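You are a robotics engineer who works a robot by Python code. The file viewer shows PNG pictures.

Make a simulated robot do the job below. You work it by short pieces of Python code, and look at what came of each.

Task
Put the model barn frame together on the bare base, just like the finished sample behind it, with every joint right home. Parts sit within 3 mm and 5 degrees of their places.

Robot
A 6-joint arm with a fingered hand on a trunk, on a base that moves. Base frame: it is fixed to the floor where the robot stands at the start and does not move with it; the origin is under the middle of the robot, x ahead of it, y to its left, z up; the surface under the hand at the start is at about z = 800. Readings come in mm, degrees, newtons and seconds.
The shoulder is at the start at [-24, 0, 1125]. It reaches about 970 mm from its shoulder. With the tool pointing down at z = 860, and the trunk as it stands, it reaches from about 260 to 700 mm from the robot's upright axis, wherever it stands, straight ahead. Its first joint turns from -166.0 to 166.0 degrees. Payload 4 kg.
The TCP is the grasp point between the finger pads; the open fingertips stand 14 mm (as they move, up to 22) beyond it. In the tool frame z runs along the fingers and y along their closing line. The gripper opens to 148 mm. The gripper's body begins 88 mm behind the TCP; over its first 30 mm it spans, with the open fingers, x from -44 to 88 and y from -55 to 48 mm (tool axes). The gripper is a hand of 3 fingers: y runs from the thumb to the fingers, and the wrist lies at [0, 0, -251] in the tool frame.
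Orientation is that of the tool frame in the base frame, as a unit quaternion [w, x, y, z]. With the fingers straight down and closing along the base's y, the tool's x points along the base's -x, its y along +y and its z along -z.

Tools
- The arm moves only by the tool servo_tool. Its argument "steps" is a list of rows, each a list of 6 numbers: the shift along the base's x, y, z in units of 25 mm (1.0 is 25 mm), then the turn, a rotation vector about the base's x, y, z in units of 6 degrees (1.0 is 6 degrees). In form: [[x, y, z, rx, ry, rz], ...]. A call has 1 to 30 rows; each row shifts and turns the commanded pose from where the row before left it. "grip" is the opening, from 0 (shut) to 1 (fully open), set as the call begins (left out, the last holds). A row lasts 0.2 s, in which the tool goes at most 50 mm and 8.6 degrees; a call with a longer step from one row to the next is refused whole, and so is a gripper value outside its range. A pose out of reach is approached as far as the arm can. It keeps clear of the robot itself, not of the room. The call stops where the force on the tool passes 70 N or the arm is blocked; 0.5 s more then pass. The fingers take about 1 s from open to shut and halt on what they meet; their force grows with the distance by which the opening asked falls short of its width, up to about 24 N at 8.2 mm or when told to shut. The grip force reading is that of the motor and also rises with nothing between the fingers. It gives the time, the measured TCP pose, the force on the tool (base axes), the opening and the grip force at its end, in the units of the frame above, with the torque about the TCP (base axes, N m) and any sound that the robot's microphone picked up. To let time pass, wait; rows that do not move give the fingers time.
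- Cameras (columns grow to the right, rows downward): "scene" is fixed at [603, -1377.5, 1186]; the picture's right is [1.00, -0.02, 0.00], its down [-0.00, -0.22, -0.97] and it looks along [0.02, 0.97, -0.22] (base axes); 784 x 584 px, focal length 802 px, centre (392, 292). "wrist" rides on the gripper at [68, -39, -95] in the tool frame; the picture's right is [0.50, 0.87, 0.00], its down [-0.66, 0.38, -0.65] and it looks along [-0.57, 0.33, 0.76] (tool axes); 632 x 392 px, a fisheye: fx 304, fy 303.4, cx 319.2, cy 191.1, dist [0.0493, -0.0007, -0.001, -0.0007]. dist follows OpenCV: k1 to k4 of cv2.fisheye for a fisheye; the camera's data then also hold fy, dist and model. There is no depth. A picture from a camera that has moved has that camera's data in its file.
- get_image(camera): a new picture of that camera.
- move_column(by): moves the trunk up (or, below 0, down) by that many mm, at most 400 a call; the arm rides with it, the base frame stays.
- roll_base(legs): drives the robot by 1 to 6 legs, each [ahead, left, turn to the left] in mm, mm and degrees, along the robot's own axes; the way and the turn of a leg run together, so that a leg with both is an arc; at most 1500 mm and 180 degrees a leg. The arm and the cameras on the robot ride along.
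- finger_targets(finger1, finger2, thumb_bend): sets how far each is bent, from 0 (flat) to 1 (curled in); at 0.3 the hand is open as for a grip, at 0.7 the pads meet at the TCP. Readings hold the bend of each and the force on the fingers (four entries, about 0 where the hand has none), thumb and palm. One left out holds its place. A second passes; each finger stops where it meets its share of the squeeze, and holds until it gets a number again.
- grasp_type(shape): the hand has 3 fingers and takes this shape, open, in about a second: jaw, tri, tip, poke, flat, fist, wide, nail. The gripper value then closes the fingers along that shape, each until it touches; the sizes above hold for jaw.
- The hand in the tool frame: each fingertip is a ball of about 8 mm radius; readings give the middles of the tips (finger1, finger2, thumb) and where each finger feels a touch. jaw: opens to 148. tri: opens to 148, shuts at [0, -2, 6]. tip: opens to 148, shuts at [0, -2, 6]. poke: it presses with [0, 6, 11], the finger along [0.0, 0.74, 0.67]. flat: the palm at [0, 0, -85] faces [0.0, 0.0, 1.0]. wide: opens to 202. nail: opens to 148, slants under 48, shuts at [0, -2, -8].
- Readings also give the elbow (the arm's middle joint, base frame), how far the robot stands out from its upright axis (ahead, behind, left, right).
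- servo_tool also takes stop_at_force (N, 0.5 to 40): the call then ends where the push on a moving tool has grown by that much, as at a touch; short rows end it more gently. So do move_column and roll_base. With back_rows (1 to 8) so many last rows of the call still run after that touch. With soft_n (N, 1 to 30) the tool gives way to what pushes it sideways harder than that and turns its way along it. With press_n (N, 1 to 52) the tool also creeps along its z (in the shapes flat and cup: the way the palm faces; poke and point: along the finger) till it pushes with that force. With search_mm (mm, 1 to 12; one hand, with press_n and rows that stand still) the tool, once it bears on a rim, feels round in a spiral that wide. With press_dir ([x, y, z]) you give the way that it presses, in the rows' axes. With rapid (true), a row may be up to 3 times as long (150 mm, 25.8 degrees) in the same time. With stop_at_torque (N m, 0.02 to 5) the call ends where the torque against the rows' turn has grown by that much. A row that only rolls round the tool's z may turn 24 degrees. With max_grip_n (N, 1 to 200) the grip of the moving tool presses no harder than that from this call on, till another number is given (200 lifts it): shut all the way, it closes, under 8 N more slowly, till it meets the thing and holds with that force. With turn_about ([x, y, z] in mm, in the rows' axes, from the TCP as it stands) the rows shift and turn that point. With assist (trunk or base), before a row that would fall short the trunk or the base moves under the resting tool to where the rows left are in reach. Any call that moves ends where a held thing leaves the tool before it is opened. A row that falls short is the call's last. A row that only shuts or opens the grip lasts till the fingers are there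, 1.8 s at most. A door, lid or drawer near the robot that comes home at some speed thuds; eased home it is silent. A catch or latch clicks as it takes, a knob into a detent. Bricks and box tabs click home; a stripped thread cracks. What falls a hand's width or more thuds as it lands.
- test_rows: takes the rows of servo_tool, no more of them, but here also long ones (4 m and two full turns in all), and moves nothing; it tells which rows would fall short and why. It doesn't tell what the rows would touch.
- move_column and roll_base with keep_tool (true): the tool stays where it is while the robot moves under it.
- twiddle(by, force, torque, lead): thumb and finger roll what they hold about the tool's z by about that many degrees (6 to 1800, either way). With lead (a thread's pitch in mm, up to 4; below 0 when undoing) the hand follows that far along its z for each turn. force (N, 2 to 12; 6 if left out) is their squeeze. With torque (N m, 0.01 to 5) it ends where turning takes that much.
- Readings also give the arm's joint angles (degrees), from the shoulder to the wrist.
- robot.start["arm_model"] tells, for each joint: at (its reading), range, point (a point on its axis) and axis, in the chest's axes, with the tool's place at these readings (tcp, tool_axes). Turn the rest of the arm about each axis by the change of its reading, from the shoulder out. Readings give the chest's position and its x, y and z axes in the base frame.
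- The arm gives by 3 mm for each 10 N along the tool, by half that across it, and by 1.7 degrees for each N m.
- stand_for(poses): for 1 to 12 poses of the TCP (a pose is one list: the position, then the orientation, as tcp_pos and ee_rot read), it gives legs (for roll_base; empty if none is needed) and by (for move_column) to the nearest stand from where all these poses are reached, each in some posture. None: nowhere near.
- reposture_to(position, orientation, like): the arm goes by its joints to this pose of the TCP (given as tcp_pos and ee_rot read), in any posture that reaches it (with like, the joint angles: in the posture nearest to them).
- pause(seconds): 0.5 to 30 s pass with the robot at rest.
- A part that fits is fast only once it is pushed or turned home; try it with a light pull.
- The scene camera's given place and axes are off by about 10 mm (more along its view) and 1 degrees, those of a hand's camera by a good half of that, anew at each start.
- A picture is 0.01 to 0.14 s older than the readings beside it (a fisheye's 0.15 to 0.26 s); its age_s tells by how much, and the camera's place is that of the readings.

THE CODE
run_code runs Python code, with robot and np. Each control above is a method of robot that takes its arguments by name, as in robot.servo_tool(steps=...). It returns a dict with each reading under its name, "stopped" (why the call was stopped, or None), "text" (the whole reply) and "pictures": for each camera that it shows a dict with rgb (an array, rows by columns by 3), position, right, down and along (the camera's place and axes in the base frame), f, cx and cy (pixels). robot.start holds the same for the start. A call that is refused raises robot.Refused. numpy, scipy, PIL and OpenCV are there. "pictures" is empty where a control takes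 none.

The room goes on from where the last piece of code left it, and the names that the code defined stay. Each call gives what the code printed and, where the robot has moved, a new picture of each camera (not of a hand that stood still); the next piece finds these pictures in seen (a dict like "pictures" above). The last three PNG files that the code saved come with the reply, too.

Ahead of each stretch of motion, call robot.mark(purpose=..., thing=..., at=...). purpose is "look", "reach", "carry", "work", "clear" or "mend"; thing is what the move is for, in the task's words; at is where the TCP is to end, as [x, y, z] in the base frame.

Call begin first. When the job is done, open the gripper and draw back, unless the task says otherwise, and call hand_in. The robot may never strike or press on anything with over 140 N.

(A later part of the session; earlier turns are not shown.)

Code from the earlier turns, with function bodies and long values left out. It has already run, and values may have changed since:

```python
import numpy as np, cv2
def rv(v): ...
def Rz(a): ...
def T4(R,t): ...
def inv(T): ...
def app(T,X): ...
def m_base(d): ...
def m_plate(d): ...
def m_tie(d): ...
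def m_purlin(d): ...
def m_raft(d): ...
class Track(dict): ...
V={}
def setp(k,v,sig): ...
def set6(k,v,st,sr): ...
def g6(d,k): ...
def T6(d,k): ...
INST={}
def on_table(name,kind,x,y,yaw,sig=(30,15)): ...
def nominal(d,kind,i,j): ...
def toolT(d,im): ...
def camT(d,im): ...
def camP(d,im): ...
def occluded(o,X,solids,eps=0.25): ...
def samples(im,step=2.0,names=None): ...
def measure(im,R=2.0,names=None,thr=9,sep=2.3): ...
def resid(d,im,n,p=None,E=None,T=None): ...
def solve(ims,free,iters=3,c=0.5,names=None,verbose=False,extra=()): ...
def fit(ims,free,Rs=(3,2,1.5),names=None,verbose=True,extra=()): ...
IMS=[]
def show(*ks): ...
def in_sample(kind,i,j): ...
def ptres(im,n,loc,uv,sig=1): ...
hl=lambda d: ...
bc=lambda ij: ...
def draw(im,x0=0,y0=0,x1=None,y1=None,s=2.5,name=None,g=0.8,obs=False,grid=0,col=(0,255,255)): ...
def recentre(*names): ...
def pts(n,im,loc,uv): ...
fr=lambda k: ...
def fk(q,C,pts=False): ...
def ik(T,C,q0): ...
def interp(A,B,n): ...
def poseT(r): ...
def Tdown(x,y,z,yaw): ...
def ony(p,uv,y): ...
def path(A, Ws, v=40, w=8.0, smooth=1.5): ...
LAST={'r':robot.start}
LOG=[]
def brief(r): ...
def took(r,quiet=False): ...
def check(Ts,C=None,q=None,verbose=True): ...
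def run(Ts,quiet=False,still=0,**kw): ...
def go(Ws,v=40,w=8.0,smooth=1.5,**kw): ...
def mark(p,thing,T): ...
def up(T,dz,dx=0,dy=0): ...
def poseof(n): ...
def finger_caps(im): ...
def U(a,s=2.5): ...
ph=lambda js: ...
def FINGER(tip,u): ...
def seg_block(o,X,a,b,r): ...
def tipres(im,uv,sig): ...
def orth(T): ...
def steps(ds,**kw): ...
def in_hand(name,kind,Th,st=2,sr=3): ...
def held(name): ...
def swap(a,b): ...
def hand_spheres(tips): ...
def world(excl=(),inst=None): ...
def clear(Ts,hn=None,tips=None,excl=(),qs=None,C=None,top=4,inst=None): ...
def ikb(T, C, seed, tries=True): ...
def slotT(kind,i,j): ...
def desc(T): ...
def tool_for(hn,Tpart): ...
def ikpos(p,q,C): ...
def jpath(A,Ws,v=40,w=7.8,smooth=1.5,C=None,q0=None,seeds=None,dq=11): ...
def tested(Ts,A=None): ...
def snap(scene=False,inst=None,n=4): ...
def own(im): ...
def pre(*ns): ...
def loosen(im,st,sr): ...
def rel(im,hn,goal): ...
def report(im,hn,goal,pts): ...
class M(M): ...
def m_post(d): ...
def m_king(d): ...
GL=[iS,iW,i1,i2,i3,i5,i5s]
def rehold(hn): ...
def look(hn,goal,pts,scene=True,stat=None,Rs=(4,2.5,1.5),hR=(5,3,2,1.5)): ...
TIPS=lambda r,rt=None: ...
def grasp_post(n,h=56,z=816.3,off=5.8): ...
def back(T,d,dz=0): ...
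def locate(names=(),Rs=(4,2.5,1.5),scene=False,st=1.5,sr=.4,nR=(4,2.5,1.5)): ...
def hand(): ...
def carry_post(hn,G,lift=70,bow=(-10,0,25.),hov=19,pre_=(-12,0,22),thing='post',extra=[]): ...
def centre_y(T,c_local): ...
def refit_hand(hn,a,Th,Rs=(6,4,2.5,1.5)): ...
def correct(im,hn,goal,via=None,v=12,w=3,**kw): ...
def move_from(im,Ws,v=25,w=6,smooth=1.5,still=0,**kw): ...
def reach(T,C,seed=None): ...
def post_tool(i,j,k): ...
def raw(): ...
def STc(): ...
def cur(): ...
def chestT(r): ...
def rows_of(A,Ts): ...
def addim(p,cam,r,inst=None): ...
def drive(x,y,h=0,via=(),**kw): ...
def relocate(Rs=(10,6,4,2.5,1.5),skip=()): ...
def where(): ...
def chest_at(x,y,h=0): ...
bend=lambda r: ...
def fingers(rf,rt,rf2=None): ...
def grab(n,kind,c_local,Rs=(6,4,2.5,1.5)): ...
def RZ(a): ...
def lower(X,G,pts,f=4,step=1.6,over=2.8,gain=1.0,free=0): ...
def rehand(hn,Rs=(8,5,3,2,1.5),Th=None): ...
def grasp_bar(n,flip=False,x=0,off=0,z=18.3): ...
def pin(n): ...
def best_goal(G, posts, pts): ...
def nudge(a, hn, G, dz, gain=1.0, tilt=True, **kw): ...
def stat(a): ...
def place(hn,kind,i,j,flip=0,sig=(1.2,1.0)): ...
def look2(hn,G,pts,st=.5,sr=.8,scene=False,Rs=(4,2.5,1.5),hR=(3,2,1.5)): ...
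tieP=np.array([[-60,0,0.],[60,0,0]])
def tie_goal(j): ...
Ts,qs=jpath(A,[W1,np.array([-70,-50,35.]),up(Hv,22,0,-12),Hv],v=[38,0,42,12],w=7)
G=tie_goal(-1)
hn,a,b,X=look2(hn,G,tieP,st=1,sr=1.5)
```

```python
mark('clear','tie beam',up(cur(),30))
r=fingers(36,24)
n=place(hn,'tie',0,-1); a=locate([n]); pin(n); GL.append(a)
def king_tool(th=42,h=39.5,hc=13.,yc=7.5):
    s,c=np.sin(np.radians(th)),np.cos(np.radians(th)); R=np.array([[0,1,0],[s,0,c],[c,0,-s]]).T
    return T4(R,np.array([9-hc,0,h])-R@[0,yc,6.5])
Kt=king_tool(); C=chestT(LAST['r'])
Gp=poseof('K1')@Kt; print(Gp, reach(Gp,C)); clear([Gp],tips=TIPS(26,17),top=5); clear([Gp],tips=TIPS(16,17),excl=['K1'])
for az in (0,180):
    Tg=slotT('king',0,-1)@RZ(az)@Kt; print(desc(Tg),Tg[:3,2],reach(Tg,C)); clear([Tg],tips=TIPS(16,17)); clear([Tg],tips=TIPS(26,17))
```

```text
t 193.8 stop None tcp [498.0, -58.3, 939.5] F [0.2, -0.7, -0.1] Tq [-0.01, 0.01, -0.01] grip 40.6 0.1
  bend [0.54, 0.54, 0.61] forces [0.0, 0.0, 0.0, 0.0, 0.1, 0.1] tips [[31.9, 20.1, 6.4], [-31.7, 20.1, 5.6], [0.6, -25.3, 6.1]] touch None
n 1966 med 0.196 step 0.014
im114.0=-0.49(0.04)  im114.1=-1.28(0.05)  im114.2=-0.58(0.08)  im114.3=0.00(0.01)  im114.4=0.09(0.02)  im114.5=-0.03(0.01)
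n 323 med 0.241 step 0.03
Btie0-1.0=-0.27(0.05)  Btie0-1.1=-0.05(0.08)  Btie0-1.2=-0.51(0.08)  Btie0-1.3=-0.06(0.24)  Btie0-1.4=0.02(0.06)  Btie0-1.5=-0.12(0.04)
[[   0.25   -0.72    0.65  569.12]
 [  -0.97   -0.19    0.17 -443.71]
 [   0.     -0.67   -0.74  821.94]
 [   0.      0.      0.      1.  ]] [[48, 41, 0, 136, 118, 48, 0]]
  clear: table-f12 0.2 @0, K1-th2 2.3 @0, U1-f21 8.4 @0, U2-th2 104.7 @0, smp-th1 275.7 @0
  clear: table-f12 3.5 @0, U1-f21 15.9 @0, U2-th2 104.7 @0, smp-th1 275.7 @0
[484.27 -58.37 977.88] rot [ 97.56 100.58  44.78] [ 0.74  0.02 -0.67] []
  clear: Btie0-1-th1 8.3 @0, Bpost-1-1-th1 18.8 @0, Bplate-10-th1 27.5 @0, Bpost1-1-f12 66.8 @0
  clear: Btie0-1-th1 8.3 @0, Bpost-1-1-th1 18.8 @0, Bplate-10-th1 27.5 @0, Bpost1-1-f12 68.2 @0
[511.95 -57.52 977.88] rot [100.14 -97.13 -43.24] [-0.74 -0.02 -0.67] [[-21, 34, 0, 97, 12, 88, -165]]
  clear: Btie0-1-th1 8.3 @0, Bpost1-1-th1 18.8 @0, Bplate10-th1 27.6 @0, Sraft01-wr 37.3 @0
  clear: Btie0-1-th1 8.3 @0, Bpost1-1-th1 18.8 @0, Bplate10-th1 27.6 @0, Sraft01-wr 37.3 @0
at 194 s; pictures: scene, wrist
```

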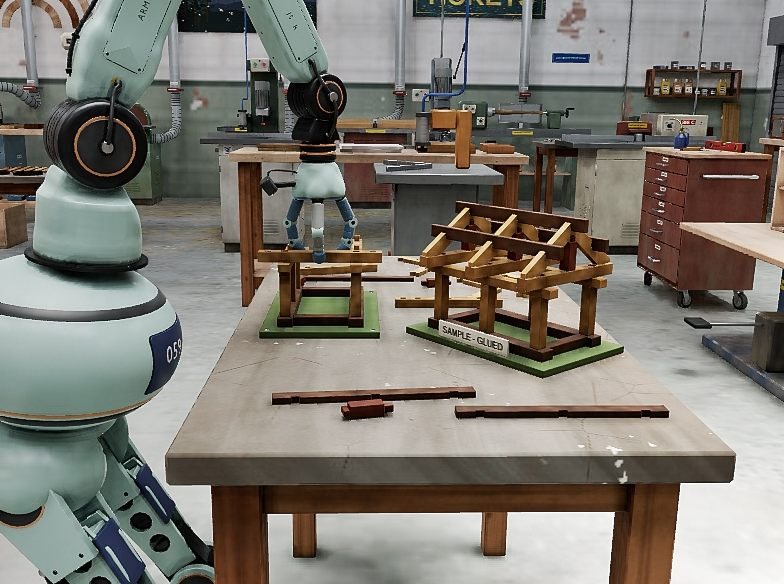

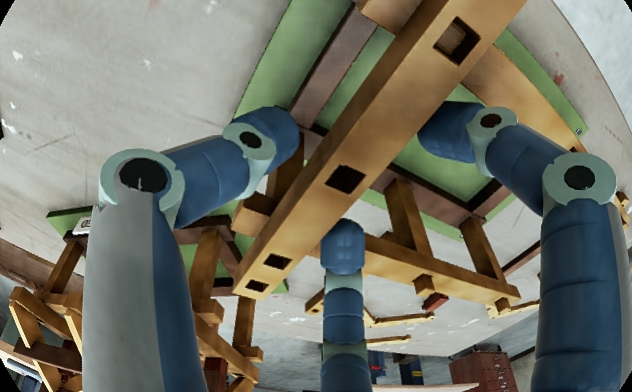

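```python
Kt=king_tool(42,39.5,13.5); Gp=poseof('K1')@Kt; Hp=up(Gp,32); A=cur(); A1_=up(A,30,0,-3)
q1,_=ik(A1_,C,LAST['r']['joint angles'])
sd=[48,38,0,136,118,48,0]
Ts,qs=jpath(A1_,[np.array([20,0,40.]),up(Hp,22),Hp],v=[0,48,20],seeds={1:sd,2:sd},q0=q1); c=clear(Ts,qs=qs,tips=TIPS(25,25)); ok=tested([A1_]+Ts+[Gp])
print(np.array([np.r_[T[:3,3],T[:3,2]*100,q] for T,q in zip(Ts[::2],qs[::2])]).round().astype(int))
G=poseof('Btie0-1')@T4(Rz(180),[0,0,V['tie_h']]); Tg=G@Kt; Hv=up(Tg,23); sd2=[-21,34,0,97,12,88,-165]
T2,q2=jpath(Hp,[np.array([-20,0,60.]),up(Hv,22,0,-15),Hv],v=[0,45,14],seeds={1:sd2,2:sd2},q0=qs[-1]); clear(T2,('king',inv(Kt)),qs=q2,tips=TIPS(16,17),excl=['K1'])
print(np.array([np.r_[T[:3,3],T[:3,2]*100,q] for T,q in zip(T2[::2],q2[::2])]).round().astype(int))
T3=path(Hp,[up(interp(Hp,Hv,2)[0],60),up(Hv,22,0,-15),Hv],v=[45,45,14]); print(len(T3)); q3,_=check(T3,q=qs[-1]); print(np.array(q3)[::2].round())
```

```text
rows 36 min [-31.   4.   0. 133.  -5.  34. -54.] max [ 49.  35.   0. 140. 113.  46.   9.] end [ 48.  35.   0. 138. 113.  46.   6.]
  clear: Btie0-1-f12 15.1 @0, K1-f12 18.1 @35, U1-f21 31.1 @35, table-f12 33.0 @35
  test: every row is in reach
[[ 499  -65  970    1    3 -100  -31    5    0  133   -5   34  -54]
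 [ 506  -85  973   -2    7 -100  -25    5    0  133    1   35  -50]
 [ 514 -107  975   -3   12  -99  -19    4    0  133    8   35  -47]
 [ 521 -128  976   -4   17  -98  -13    4    0  134   14   36  -43]
 [ 528 -149  976   -3   22  -97   -7    4    0  134   21   37  -39]
 [ 534 -170  975   -1   28  -96   -1    4    0  135   27   37  -36]
 [ 540 -191  974    2   33  -95    5    5    0  135   33   38  -32]
 [ 545 -213  971    7   37  -93   11    6    0  136   40   38  -29]
 [ 550 -235  967   12   41  -91   17    7    0  136   47   39  -25]
 [ 554 -257  962   19   43  -88   22    9    0  137   53   40  -21]
 [ 558 -279  956   25   44  -86   27   11    0  138   60   40  -18]
 [ 561 -302  948   33   44  -84   32   13    0  138   67   41  -14]
 [ 564 -325  939   40   43  -81   36   16    0  139   74   42  -10]
 [ 566 -350  929   47   40  -79   40   19    0  139   82   42   -6]
 [ 568 -375  917   53   35  -77   43   22    0  140   89   43   -2]
 [ 569 -401  903   59   29  -76   46   25    0  140   97   44    3]
 [ 569 -429  886   63   21  -75   48   29    0  139  106   45    7]
 [ 569 -444  861   65   17  -74   48   34    0  138  112   46    7]]
  rows 44 min [ -21.   18.    0.   97.   12.   47. -165.] max [ 51.  35.   0. 145. 112.  92.   4.] end [ -21.   32.    0.   97.   13.   90. -164.]
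  clear: Btie0-1-held 10.0 @43, Btie0-1-th1 31.3 @43, table-held 36.4 @0, U1-f21 38.8 @0
[[ 568 -439  859   65   18  -74   49   35    0  139  112   47    4]
 [ 560 -417  883   66   25  -71   50   31    0  141  106   50   -7]
 [ 552 -394  905   66   33  -67   51   28    0  143  100   53  -17]
 [ 546 -372  925   65   40  -64   51   26    0  144   94   55  -27]
 [ 540 -350  942   63   48  -61   51   24    0  145   88   58  -37]
 [ 535 -329  957   59   56  -59   50   22    0  145   82   61  -47]
 [ 530 -310  971   53   63  -57   49   20    0  144   77   63  -56]
 [ 526 -291  982   46   70  -55   47   19    0  142   71   65  -65]
 [ 523 -272  992   37   76  -54   44   19    0  140   66   68  -73]
 [ 520 -255 1000   26   80  -54   40   18    0  138   62   70  -81]
 [ 518 -238 1007   14   83  -54   36   18    0  135   57   72  -89]
 [ 516 -222 1013    2   84  -54   32   18    0  132   53   74  -97]
 [ 514 -205 1018  -11   83  -55   27   18    0  128   48   76 -104]
 [ 513 -190 1022  -24   79  -56   22   19    0  125   44   78 -111]
 [ 512 -174 1025  -36   73  -58   16   19    0  121   39   80 -119]
 [ 511 -158 1027  -47   65  -59   10   20    0  117   35   82 -126]
 [ 511 -142 1028  -57   55  -61    5   21    0  113   31   84 -133]
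 [ 511 -126 1028  -65   43  -63   -1   23    0  110   26   86 -141]
 [ 511 -109 1028  -71   29  -64   -7   25    0  106   22   88 -148]
 [ 511  -92 1026  -74   15  -66  -13   27    0  102   17   90 -156]
 [ 512  -75 1023  -74    1  -67  -19   29    0   98   13   92 -164]
 [ 512  -60 1005  -74   -2  -67  -21   32    0   97   12   91 -165]]
15
rows 15 err 63.1 min [-16.   4.   0. 101.   2.  17.   8.] max [ 46.  32.   0. 143. 114.  89. 172.] end [-16.  31.   0. 101.  18.  87. 172.] dq 50.0
[[ 46.  32.   0. 140. 114.  43.   8.]
 [ 31.  15.   0. 143.  96.  21.  45.]
 [ 14.   5.   0. 138.  19.  24. 139.]
 [  0.   5.   0. 128.   2.  47. 171.]
 [ -6.  13.   0. 117.   7.  65. 172.]
 [-11.  22.   0. 107.  13.  80. 172.]
 [-15.  29.   0. 101.  17.  89. 172.]
 [-16.  31.   0. 101.  18.  87. 172.]]
at 194 s; pictures: scene, wrist
```

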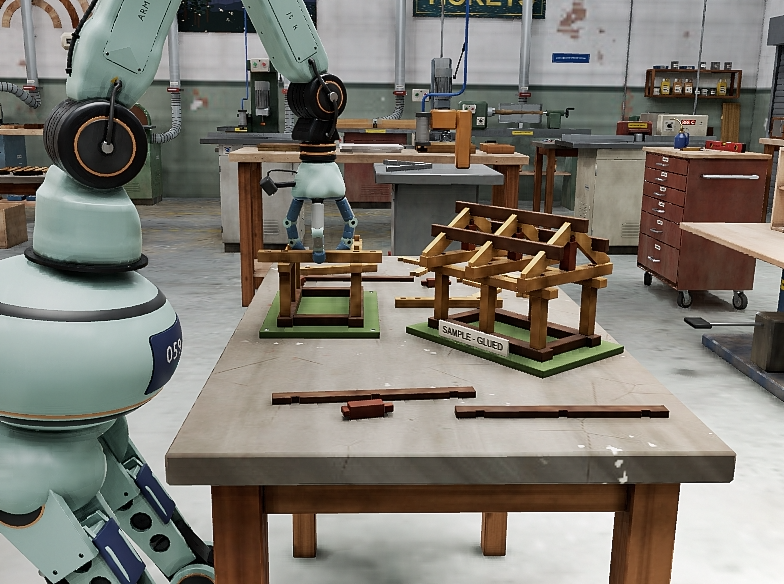

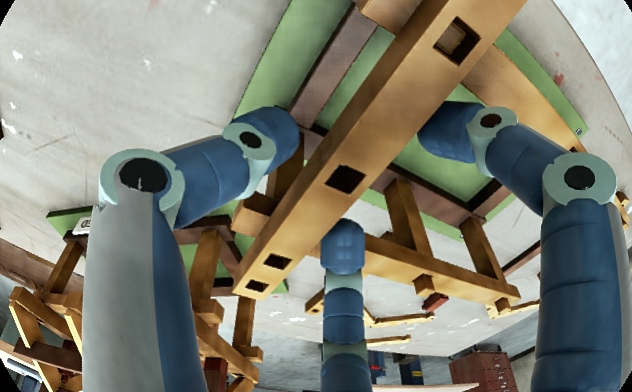

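```python
def TIP3(r1,r2,rt): return [[.866*r1,.5*r1,6],[-.866*r2,.5*r2,6],[0,-rt,6]]
def prt(Ts,qs,k=2): print(np.array([np.r_[T[:3,3],T[:3,2]*100,q] for T,q in zip(Ts[::k],qs[::k])]).round().astype(int))
Kt=king_tool(42,39.5,13.5)@RZ(-120); Gp=poseof('K1')@Kt; Hp=up(Gp,32); print(reach(Gp,C))
for sd in reach(Hp,C):
    Ts,qs=jpath(A1_,[np.array([20,0,40.]),up(Hp,22),Hp],v=[0,48,20],seeds={1:sd,2:sd},q0=q1); c=clear(Ts,qs=qs,tips=TIPS(25,25)); ok=tested([A1_]+Ts+[Gp]); prt(Ts,qs,3)
    Tg=G@Kt; Hv=up(Tg,23); sd2=reach(Hv,C)[0]
    T2,q2=jpath(Hp,[np.array([20,0,60.]),up(Hv,22,0,-15),Hv],v=[0,45,14],seeds={1:sd2,2:sd2},q0=qs[-1]); clear(T2,('king',inv(Kt)),qs=q2,tips=TIP3(17,16,16),excl=['K1']); prt(T2,q2,3)
```

```text
[[48, 41, 0, 136, 117, 48, -120], [48, 41, 0, 136, -63, -48, 60]]
  rows 21 min [ -30.    4.    0.  133.   -4.   34. -114.] max [ 48.  35.   0. 140. 113.  46. -55.] end [  48.   35.    0.  138.  113.   46. -114.]
  clear: Btie0-1-f12 15.7 @0, K1-th2 18.1 @20, U1-th1 31.1 @20, table-th2 33.0 @20
  test: every row is in reach
[[ 500  -68  970    0    3 -100  -30    5    0  133   -4   34  -55]
 [ 519 -123  976   -4   16  -99  -15    4    0  134   13   36  -63]
 [ 536 -178  975    0   30  -96    2    4    0  135   29   37  -71]
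 [ 550 -235  967   12   41  -91   17    7    0  136   47   39  -80]
 [ 560 -294  951   30   45  -84   30   12    0  138   65   41  -88]
 [ 567 -361  924   50   38  -78   41   20    0  139   85   43  -98]
 [ 569 -437  878   64   19  -74   48   31    0  139  108   45 -110]]
  rows 24 min [ -21.   20.    0.   97.   12.   47. -110.] max [ 49.  34.   0. 141. 111.  92.  76.] end [-21.  32.   0.  97.  13.  90.  76.]
  clear: Btie0-1-held 10.0 @23, Btie0-1-f11 31.3 @23, table-held 40.0 @0, Bpost1-1-f11 40.6 @23
[[ 570 -436  863   65   20  -73   48   34    0  139  111   47 -110]
 [ 571 -373  923   65   42  -64   48   27    0  141   94   55  -78]
 [ 567 -308  971   50   66  -57   44   22    0  137   76   63  -45]
 [ 559 -248 1003   18   81  -56   34   20    0  130   60   71  -15]
 [ 549 -195 1020  -19   79  -59   21   20    0  120   45   77   12]
 [ 537 -148 1027  -51   58  -63    6   22    0  111   32   83   36]
 [ 523 -104 1027  -70   26  -66   -9   26    0  103   20   88   59]
 [ 512  -67 1015  -74   -2  -67  -20   30    0   97   12   92   75]]
  rows 22 min [-31.  -4.   0. 134. -69. -46. -52.] max [ 48.  35.   0. 152.  -7.  32.  68.] end [ 48.  35.   0. 138. -67. -46.  66.]
  clear: Btie0-1-f12 14.9 @0, K1-th2 18.1 @21, U1-th1 31.1 @21, table-th2 33.0 @21
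  test: would fall short: row 7, 8, 9, 10, 11, 12, 13, 14, 15, 16, 17, 19 (row 7: joint 3 at its end (1 is at the shoulder); short by 9.0 mm and 3.0 degrees; another posture of the arm reaches the last pose; with assist the robot looks for a place from which the rows are in reach)
[[ 500  -69  971    4    2 -100  -31    5    0  134   -7   32  -52]
 [ 522 -130  976   23    4  -97  -23   -2    0  143  -18   20  -32]
 [ 540 -193  973   37    3  -93  -10   -4    0  149  -28    7  -11]
 [ 553 -255  962   45    3  -89    4   -2    0  152  -38   -6    9]
 [ 563 -314  944   51    4  -86   19    5    0  152  -48  -18   28]
 [ 568 -370  919   55    8  -83   33   15    0  148  -58  -30   46]
 [ 569 -425  889   62   14  -77   45   26    0  142  -67  -41   64]
 [ 569 -444  854   65   17  -74   48   35    0  138  -67  -46   66]]
  rows 19 min [-21.  -4.   0.  97. -65. -43.  66.] max [ 46.  32.   0. 148.  13.  92.  76.] end [-21.  32.   0.  97.  13.  90.  76.]
  clear: Btie0-1-held 10.0 @18, Btie0-1-f11 31.3 @18, table-held 40.1 @0, Bpost1-1-f11 40.6 @18
[[ 570 -434  864   62   15  -77   46   32    0  140  -65  -43   66]
 [ 570 -353  940   46   -5  -89   21    7    0  148  -47  -12   68]
 [ 562 -267  994   30  -14  -94   -3   -4    0  142  -29   20   70]
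 [ 547 -186 1022   -3  -14  -99  -16    2    0  126  -12   50   72]
 [ 530 -126 1028  -41   -9  -91  -19   14    0  110    1   73   74]
 [ 514  -77 1023  -71   -3  -70  -20   28    0   98   11   90   75]
 [ 512  -58 1001  -74   -2  -67  -21   32    0   97   13   90   76]]
at 194 s; pictures: scene, wrist
```

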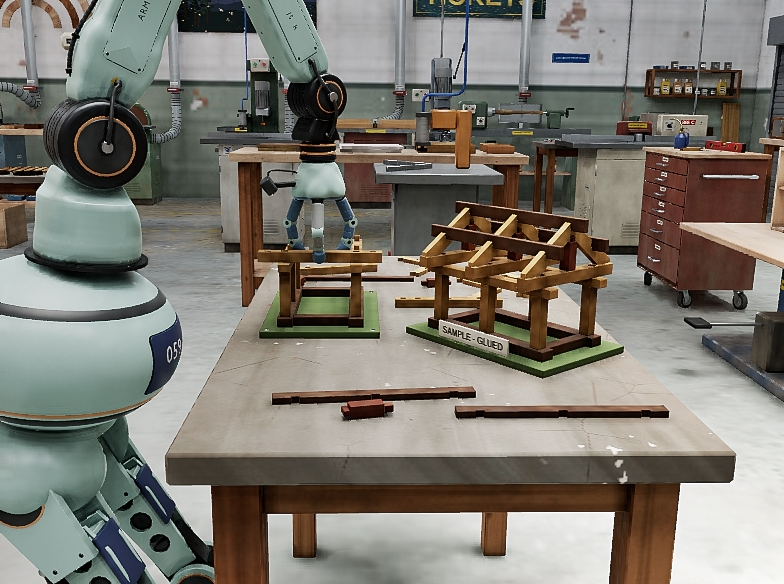

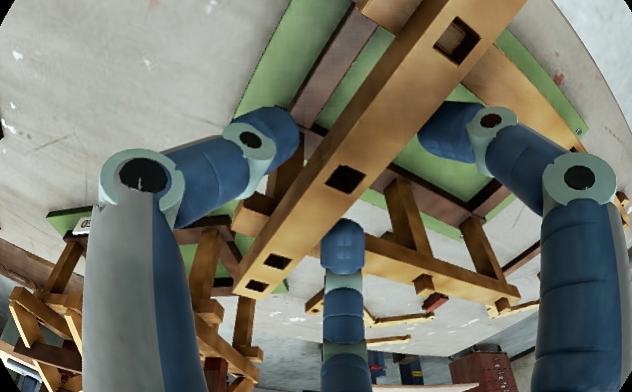

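```python
mark('clear','tie beam',A1_); r=go([A1_],v=18)
sd=[48,38,0,136,117,48,-120]; A=cur()
Ts,qs=jpath(A,[np.array([20,0,40.]),up(Hp,22),Hp],v=[0,48,20],seeds={1:sd,2:sd}); c=clear(Ts,qs=qs,tips=TIPS(25,25)); ok=tested(Ts+[Gp])
if ok and c>8:
    mark('reach','king post',Gp); r=run(Ts,still=2,grip=0.235); hand(); a=locate(['K1'],Rs=(6,4,2.5,1.5),nR=(6,4,2.5,1.5)); GL.append(a); draw(a,name='a.png',s=2)
```

```text
t 194.9 stop None tcp [498.1, -64.1, 969.5] F [-0.7, -0.3, 1.3] Tq [0.04, 0.02, -0.02] grip 39.9 0.0
  rows 21 min [ -30.    4.    0.  133.   -4.   34. -114.] max [ 48.  35.   0. 140. 113.  46. -55.] end [  48.   35.    0.  138.  113.   46. -114.]
  clear: Btie0-1-f12 15.2 @0, K1-th2 18.1 @20, U1-th1 31.1 @20, table-th2 33.0 @20
  test: every row is in reach
t 199.6 stop None tcp [570.6, -444.5, 856.2] F [0.5, -0.1, 0.0] Tq [0.0, 0.02, -0.03] grip 35.1 0.1
  bend [0.61, 0.61, 0.61] forces [0.0, 0.0, 0.0, 0.1, 0.0, 0.0] tips [[21.5, 12.4, 6.4], [-22.1, 13.4, 5.6], [0.6, -25.3, 6.1]] touch None
n 366 med 0.188 step 0.012
im115.0=-0.14(0.24)  im115.1=1.59(0.09)  im115.2=-0.57(0.08)  im115.3=-0.15(0.09)  im115.4=-0.07(0.15)  im115.5=-0.18(0.13)
n 144 med 0.134 step 0.0
K1.x=584.89(0.05)  K1.y=-439.60(0.04)  K1.a=194.55(0.11)
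at 200 s; pictures: scene, wrist, a.png
```

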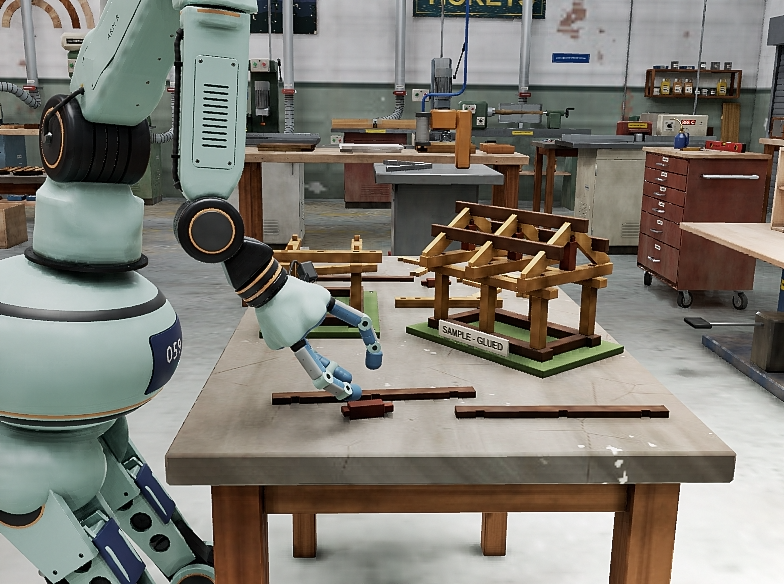

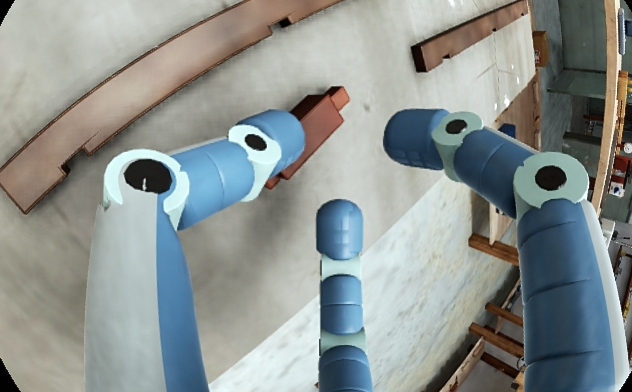

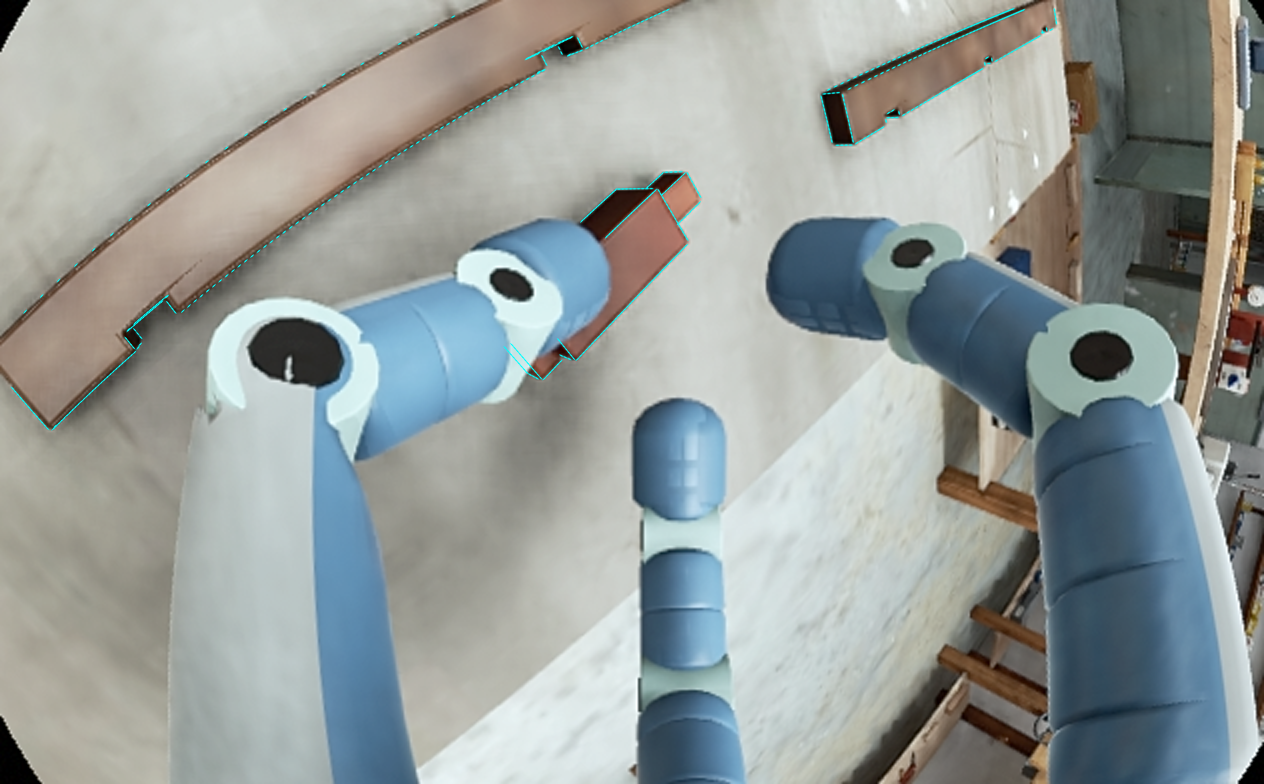

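```python
Gp=poseof('K1')@Kt
r=move_from(a,[up(Gp,10),Gp],v=[22,10],still=2); a=locate([]); print(desc(inv(Gp)@toolT(V,a)), toolT(V,a)[:3,3]-Gp[:3,3])
r=fingers(17.5,12,11)
hn,a=grab('K1','king',None); print(desc(inv(held(hn))@inv(Kt))); draw(a,200,40,470,260,4,'b.png');
```

```text
t 200.9 stop None tcp [570.6, -443.4, 823.7] F [-0.5, -0.4, -0.1] Tq [0.01, -0.02, -0.01] grip 35.1 0.0
n 587 med 0.163 step 0.013
im116.0=0.51(0.05)  im116.1=0.84(0.03)  im116.2=0.50(0.05)  im116.3=-0.11(0.05)  im116.4=0.09(0.07)  im116.5=-0.11(0.07)
[ 0.55 -0.62  0.55] rot [ 0.17 -0.17  0.  ] [ 0.27  0.91 -0.29]
t 202.2 stop None tcp [570.7, -443.3, 823.6] F [0.0, -1.8, -0.8] Tq [-0.01, -0.03, -0.01] grip 11.8 8.6
  bend [0.64, 0.62, 0.67] forces [0.0, 8.4, 0.0, 0.0, 8.4, 0.1] tips [[17.2, 9.4, 6.2], [-14.8, 13.3, 9.7], [0.0, -12.1, 4.5]] touch [None, [-12.8, 7.8, 7.7], [-2.4, -6.8, 6.6]]
n 336 med 0.264 step 0.023
im117.0=0.30(0.14)  im117.1=0.94(0.05)  im117.2=-0.03(0.11)  im117.3=0.07(0.08)  im117.4=0.21(0.14)  im117.5=0.04(0.11)
n 70 med 0.787 step 0.293
K1h52_.0=-3.62(0.32)  K1h52_.1=-1.33(0.24)  K1h52_.2=1.30(0.24)  K1h52_.3=6.03(0.40)  K1h52_.4=-6.65(0.50)  K1h52_.5=-0.88(1.52)
[[-0.64 -0.57 -0.52 17.87]
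 [-0.39  0.82 -0.42  9.7 ]
 [ 0.66 -0.07 -0.74 32.51]]
[ 3.6   0.4  -1.88] rot [-6.12  6.41  0.58]
at 202 s; pictures: scene, wrist, b.png
```

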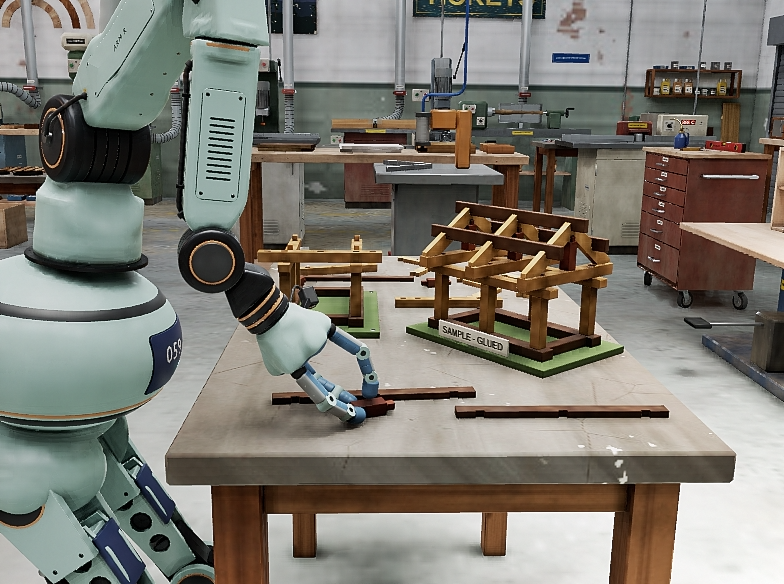

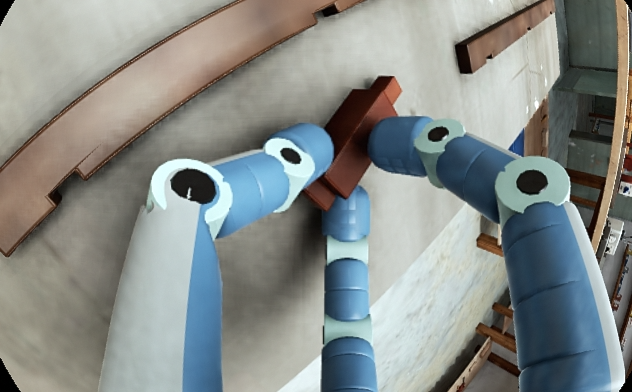

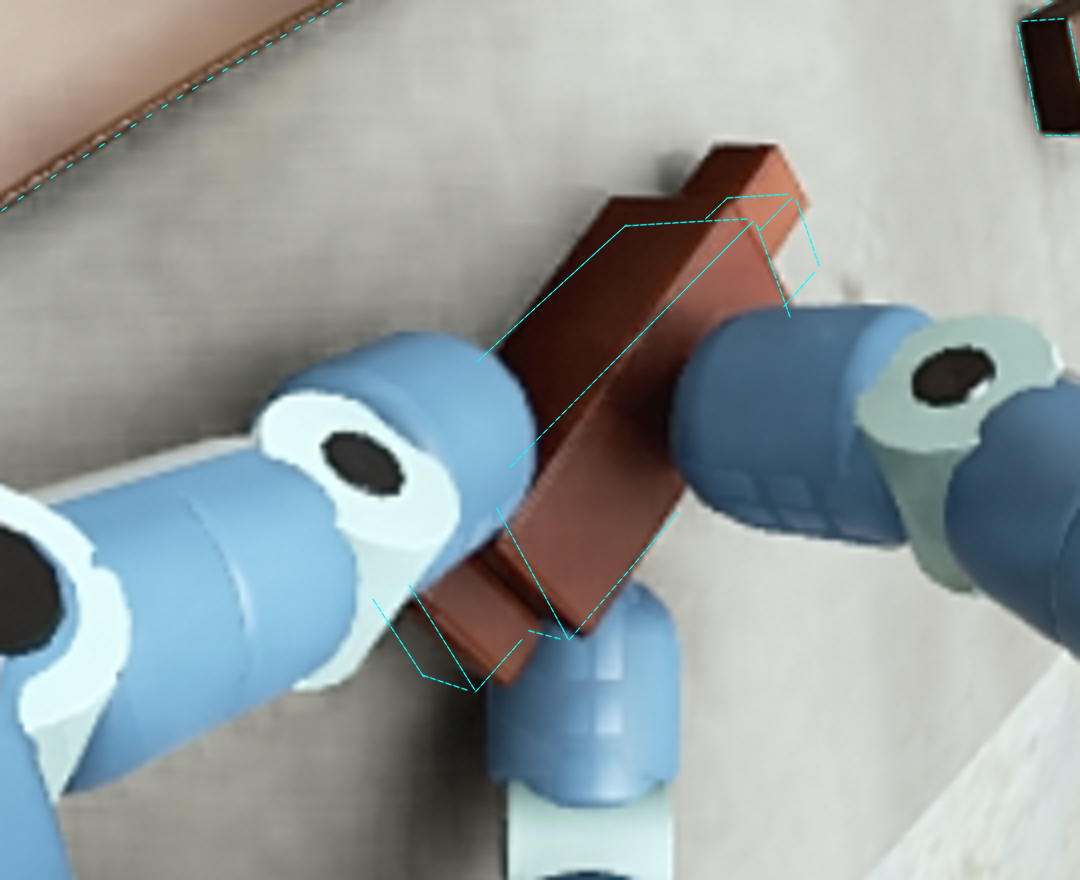

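```python
def score(im,n,R=2.0):
    measure(im,R,[n]); o=im['obs'].get(n)
    if o is None: return 0
    r=resid(V,im,n); return float((o['w']*np.exp(-(r/0.6)**2)).sum())
def search(hn,a,cands,Rs=(6,4,2.5,1.5),st=3,sr=6):
    best=[]
    for Th in cands:
        in_hand(hn,INST[hn][0],Th,st,sr); fit([a],pre(hn),Rs=Rs,names=[hn],verbose=False); best.append((score(a,hn),held(hn)))
    best.sort(key=lambda t:-t[0]); print('  scores',[round(b[0]) for b in best])
    in_hand(hn,INST[hn][0],best[0][1],st,sr); fit([a],pre(hn),Rs=(2,1.5),names=[hn]); return held(hn)
def about(T,c,w,t=(0,0,0)): c=np.array(c,float); R=rv(w); return T@T4(R,c-R@c+np.array(t,float))
Th0=inv(toolT(V,a))@poseof('K1')
H=search(hn,a,[about(Th0,[0,0,38],[ax,0,az],[0,dy,0]) for ax in(-18,-12,-6,6,12) for az in (-10,0,10) for dy in(0,)])
print(desc(inv(Th0)@H)); print('touch in king frame',app(inv(H),[t for t in LAST['r']['touch'] if t]), 'tips',app(inv(H),LAST['r']['fingertips']))
draw(a,260,50,450,240,5,'b.png');
```

```text
scores [126, 126, 124, 65, 29, 23, 21, 15, 14, 12, 11, 8, 8, 8, 7]
n 164 med 0.13 step 0.008
[-0.82 -3.83 -2.47] rot [-7.78 -1.46 -3.43]
touch in king frame [[-2.62 10.39 42.68]
 [-3.66 -7.3  39.78]] tips [[-21.4   -1.61  22.47]
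 [ -2.18  16.42  41.36]
 [ -4.48 -13.34  40.84]]
at 202 s; pictures: b.png
```

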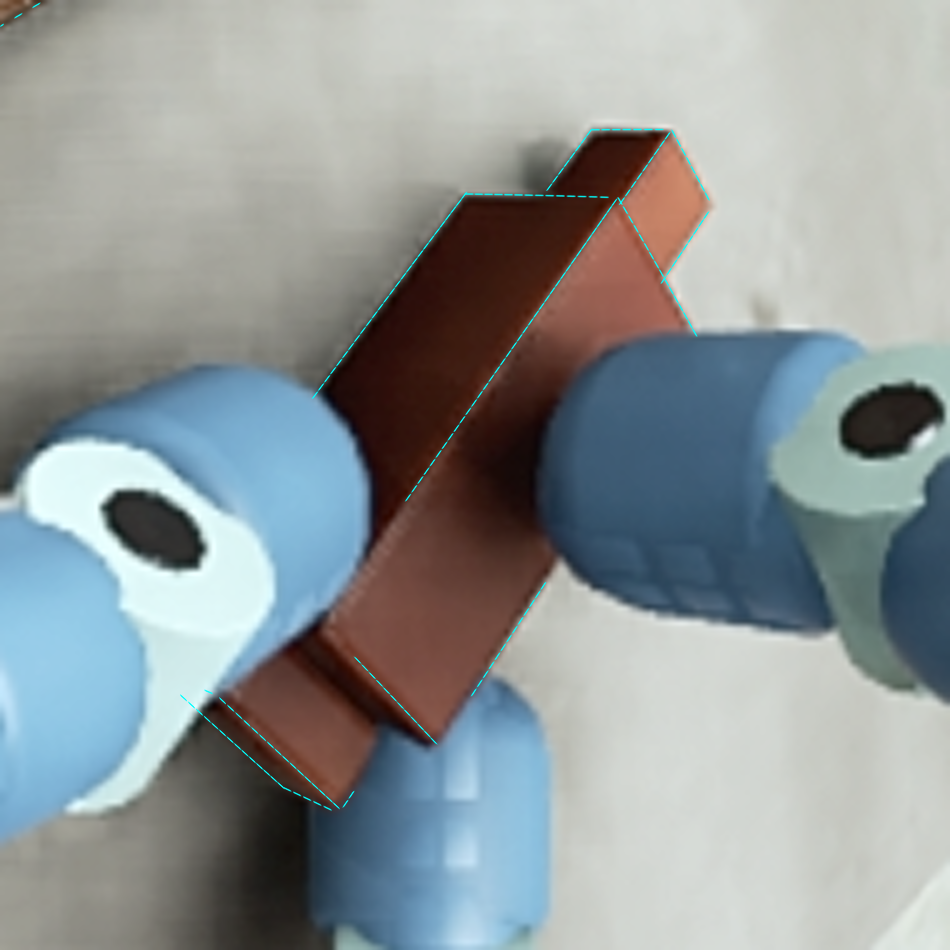

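```python
kingP=np.array([[0,0,-13.],[0,0,52]])
def king_goal(j,az=180): return poseof(f'Btie0{j}')@T4(Rz(az),[0,0,V['tie_h']])
G=king_goal(-1); Tg=tool_for(hn,G); print(desc(Tg),Tg[:3,2],reach(up(Tg,22),chestT(LAST['r']))); clear([Tg])
mark('carry','king post',up(Tg,22)); H0=held(hn).copy()
r=go([up(cur(),24)],v=12,still=2); hand()
hn,a=rehand(hn,Rs=(6,4,2.5,1.5)); D=inv(H0)@held(hn); print(desc(D),score(a,hn)); draw(a,260,50,450,240,5,'b.png');
```

```text
[510.19 -54.46 980.52] rot [-156.05  -43.71   71.02] [-0.72 -0.15 -0.68] [[-25, 33, 0, 95, 8, 92, 82]]
  clear: Btie0-1-f11 9.7 @0, Bpost1-1-f11 20.4 @0, Bplate10-f11 28.8 @0, Sraft01-wr 49.0 @0
t 203.4 stop None tcp [569.5, -443.5, 846.7] F [-0.2, -0.2, -0.4] Tq [0.01, 0.0, 0.02] grip 11.6 8.5
  bend [0.64, 0.62, 0.67] forces [0.0, 8.5, 0.0, 0.1, 8.4, 0.0] tips [[17.2, 9.4, 6.2], [-15.4, 13.0, 10.1], [-0.3, -10.5, 5.5]] touch [None, [-13.5, 8.3, 7.8], [-2.5, -7.4, 5.4]]
n 166 med 0.182 step 0.038
K1h53_.0=-0.98(0.10)  K1h53_.1=-0.19(0.09)  K1h53_.2=0.34(0.07)  K1h53_.3=-1.92(0.36)  K1h53_.4=0.08(0.31)  K1h53_.5=-6.83(0.85)
[[-0.51 -0.48 -0.71 20.33]
 [-0.49  0.84 -0.22  8.15]
 [ 0.7   0.24 -0.67 36.16]]
[-0.98 -0.19  0.34] rot [-1.92  0.08 -6.83] 113.43927262617169
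at 203 s; pictures: scene, wrist, b.png
```

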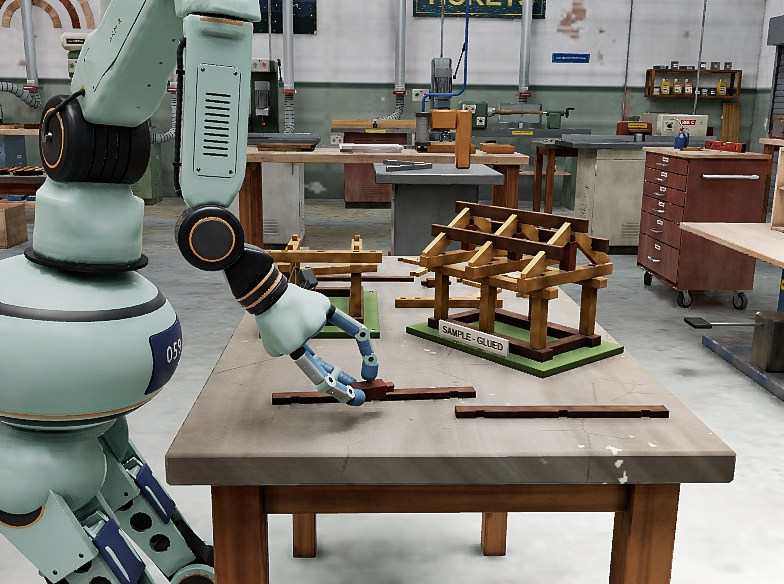

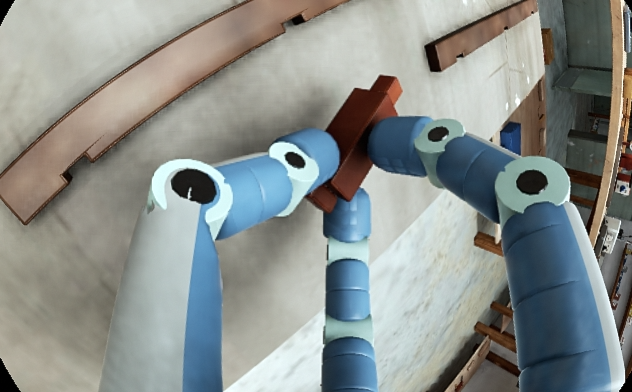

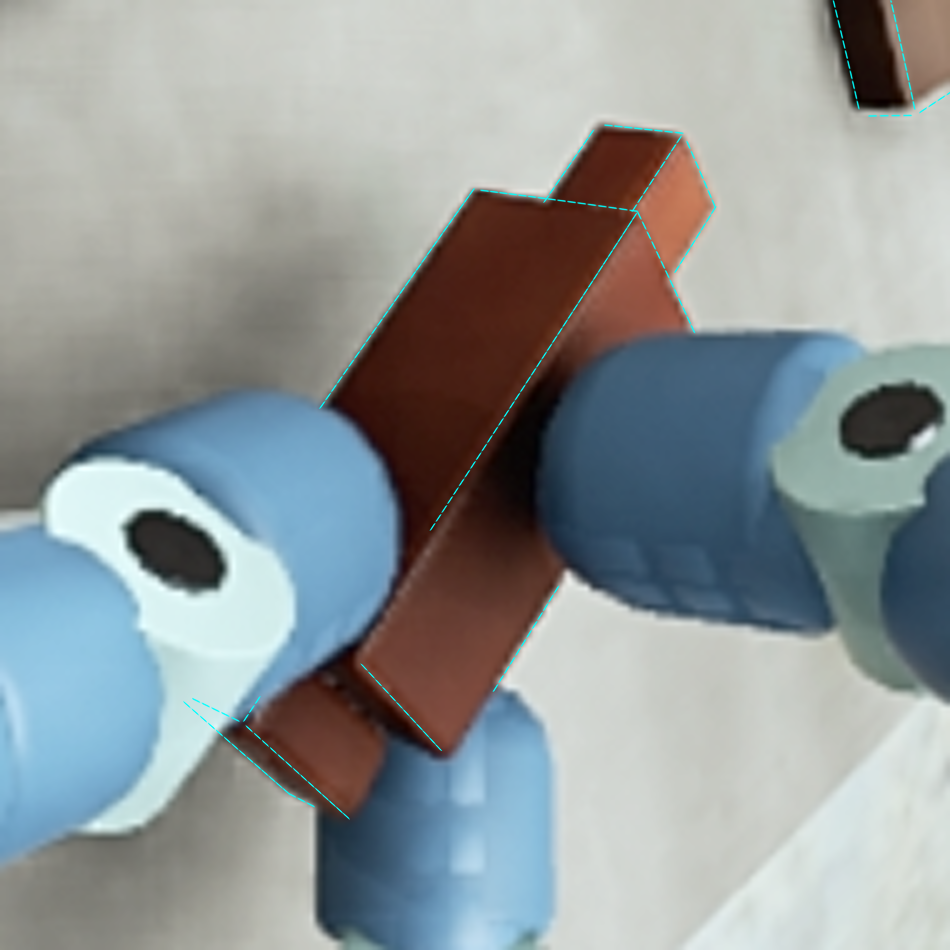

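```python
Tg=tool_for(hn,G); A=cur(); Hv=up(Tg,23); sd2=reach(Hv,chestT(LAST['r']))[0]; print(sd2,Tg[:3,2])
Ts,qs=jpath(A,[np.array([20,0,55.]),up(Hv,22,0,-15),Hv],v=[0,45,14],seeds={1:sd2,2:sd2}); c=clear(Ts,hn,qs=qs); ok=tested(Ts); clear([Tg])
if c>6 and ok:
    mark('carry','king post',Ts[-1]); H0=held(hn).copy(); r=run(Ts,still=2); hand()
    hn,a,b,X=look2(hn,G,kingP,st=2,sr=4,Rs=(6,4,2.5,1.5),hR=(6,4,2.5,1.5)); print(score(a,hn)); draw(a,name='a.png',s=2); draw(b,280,200,380,290,10,'b.png')
```

```text
[-28, 34, 0, 93, 4, 94, 81] [-0.7  -0.26 -0.67]
  rows 26 min [ -28.   22.    0.   93.    3.   48. -112.] max [ 48.  36.   0. 140. 112.  95.  81.] end [-28.  34.   0.  93.   4.  94.  81.]
  clear: Btie0-1-held 10.0 @25, table-held 31.5 @0, table-f22 31.8 @0, Btie0-1-f11 32.2 @25
  test: every row is in reach
  clear: Btie0-1-f11 9.2 @0, Bpost1-1-f11 20.6 @0, Bplate10-f11 28.7 @0, Bpost10-cam 61.7 @0
t 209.1 stop None tcp [511.6, -53.1, 1003.3] F [0.5, -0.4, -0.5] Tq [0.01, 0.02, 0.02] grip 11.0 8.6
  bend [0.64, 0.62, 0.67] forces [0.0, 8.3, 0.0, 0.0, 8.3, 0.1] tips [[17.2, 9.4, 6.2], [-15.4, 13.0, 10.1], [0.4, -11.3, 3.9]] touch [None, [-13.1, 8.7, 9.4], [-3.3, -5.5, 6.1]]
n 455 med 0.218 step 0.004
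n 82 med 0.145 step 0.101
  rel [ 1.02  4.54 21.45] rot [ 0.42  0.78 -1.99]  pts [[0.84, 4.64, 21.46], [1.72, 4.15, 21.45]]
  moved in hand [ 1.83  3.99 -2.54] rot [ 0.53  0.67 -1.65]
54.740756372576364
at 209 s; pictures: scene, wrist, a.png, b.png
```

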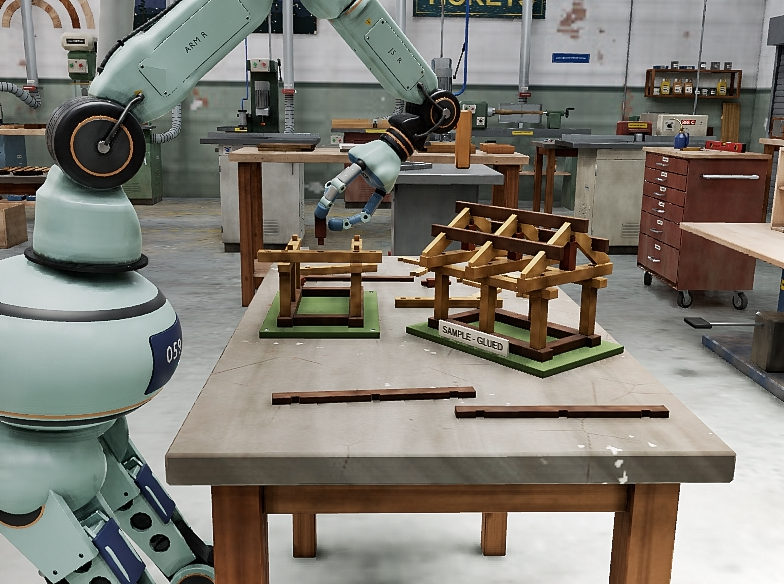

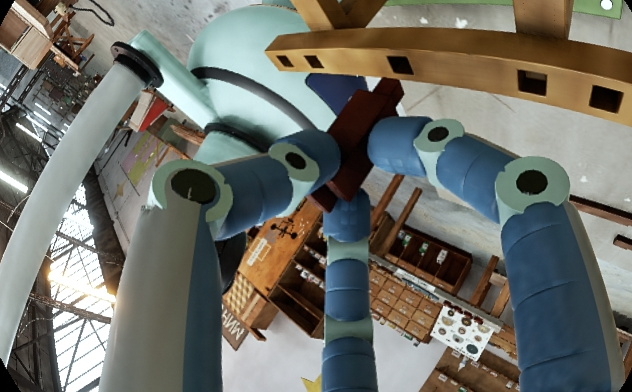

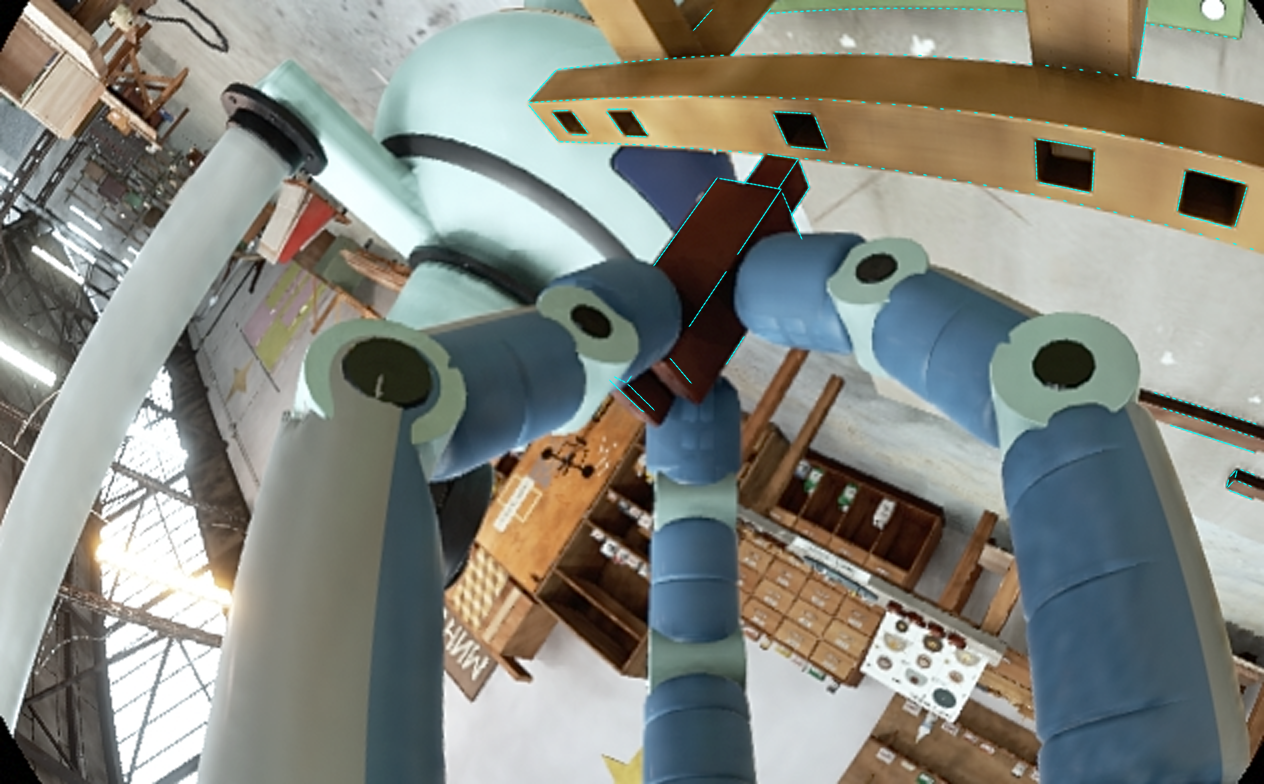

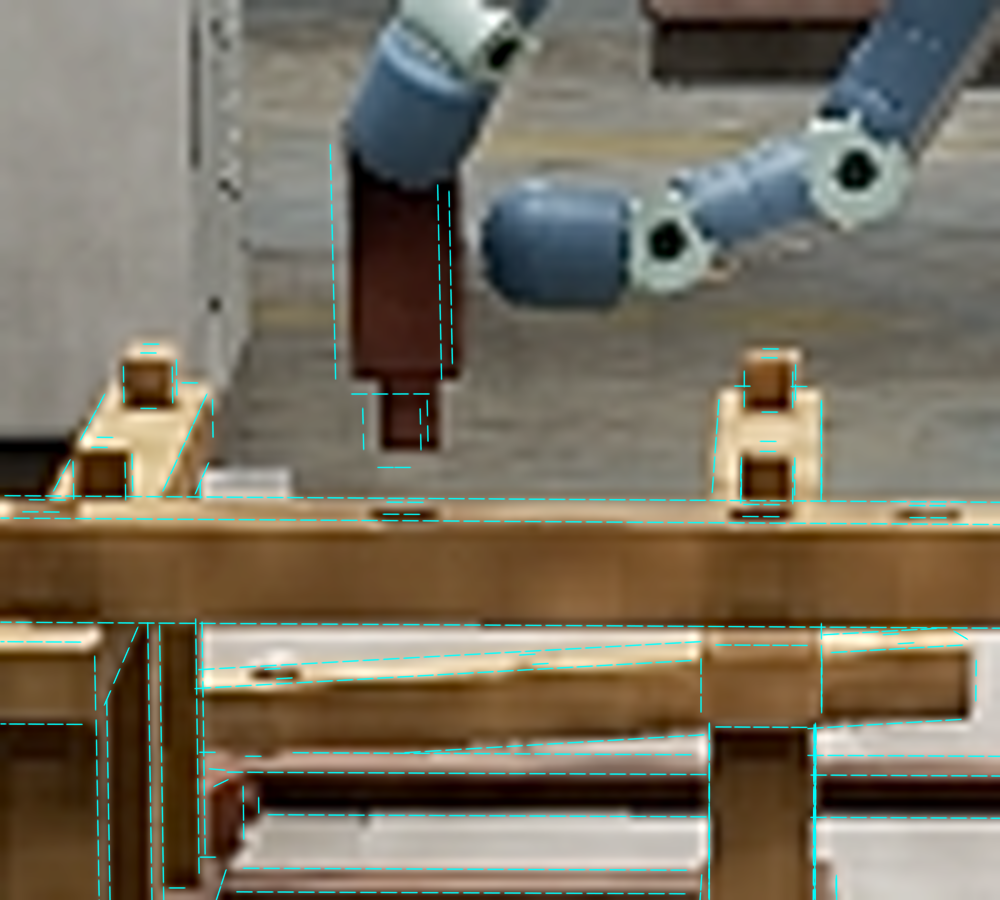

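```python
def fit2(ims,free,Rs,names,thr=5):
    for R in Rs:
        for im in ims: measure(im,R,names,thr=thr)
        solve(ims,free,iters=3,c=max(.4,R/4),names=names,verbose=R==Rs[-1])
in_hand(hn,'king',H0,st=1,sr=2); fit2([a,b],pre(hn),(2.5,2,1.5),[hn],thr=4); X=report(a,hn,G,kingP); show(hn); print(score(a,hn),score(b,hn))
draw(a,260,40,450,240,5,'a.png',g=.55); draw(b,280,200,380,290,10,'b.png');
```

```text
n 155 med 0.219 step 0.004
  rel [-1.14  1.95 23.79] rot [ 1.16  0.75 -1.15]  pts [[-1.31, 2.21, 23.79], [-0.47, 0.88, 23.77]]
K1h54_.0=-0.31(0.10)  K1h54_.1=1.38(0.12)  K1h54_.2=-0.22(0.08)  K1h54_.3=1.27(0.37)  K1h54_.4=0.64(0.28)  K1h54_.5=-0.81(1.00)
65.32915638315029 14.805141410083726
at 209 s; pictures: a.png, b.png
```

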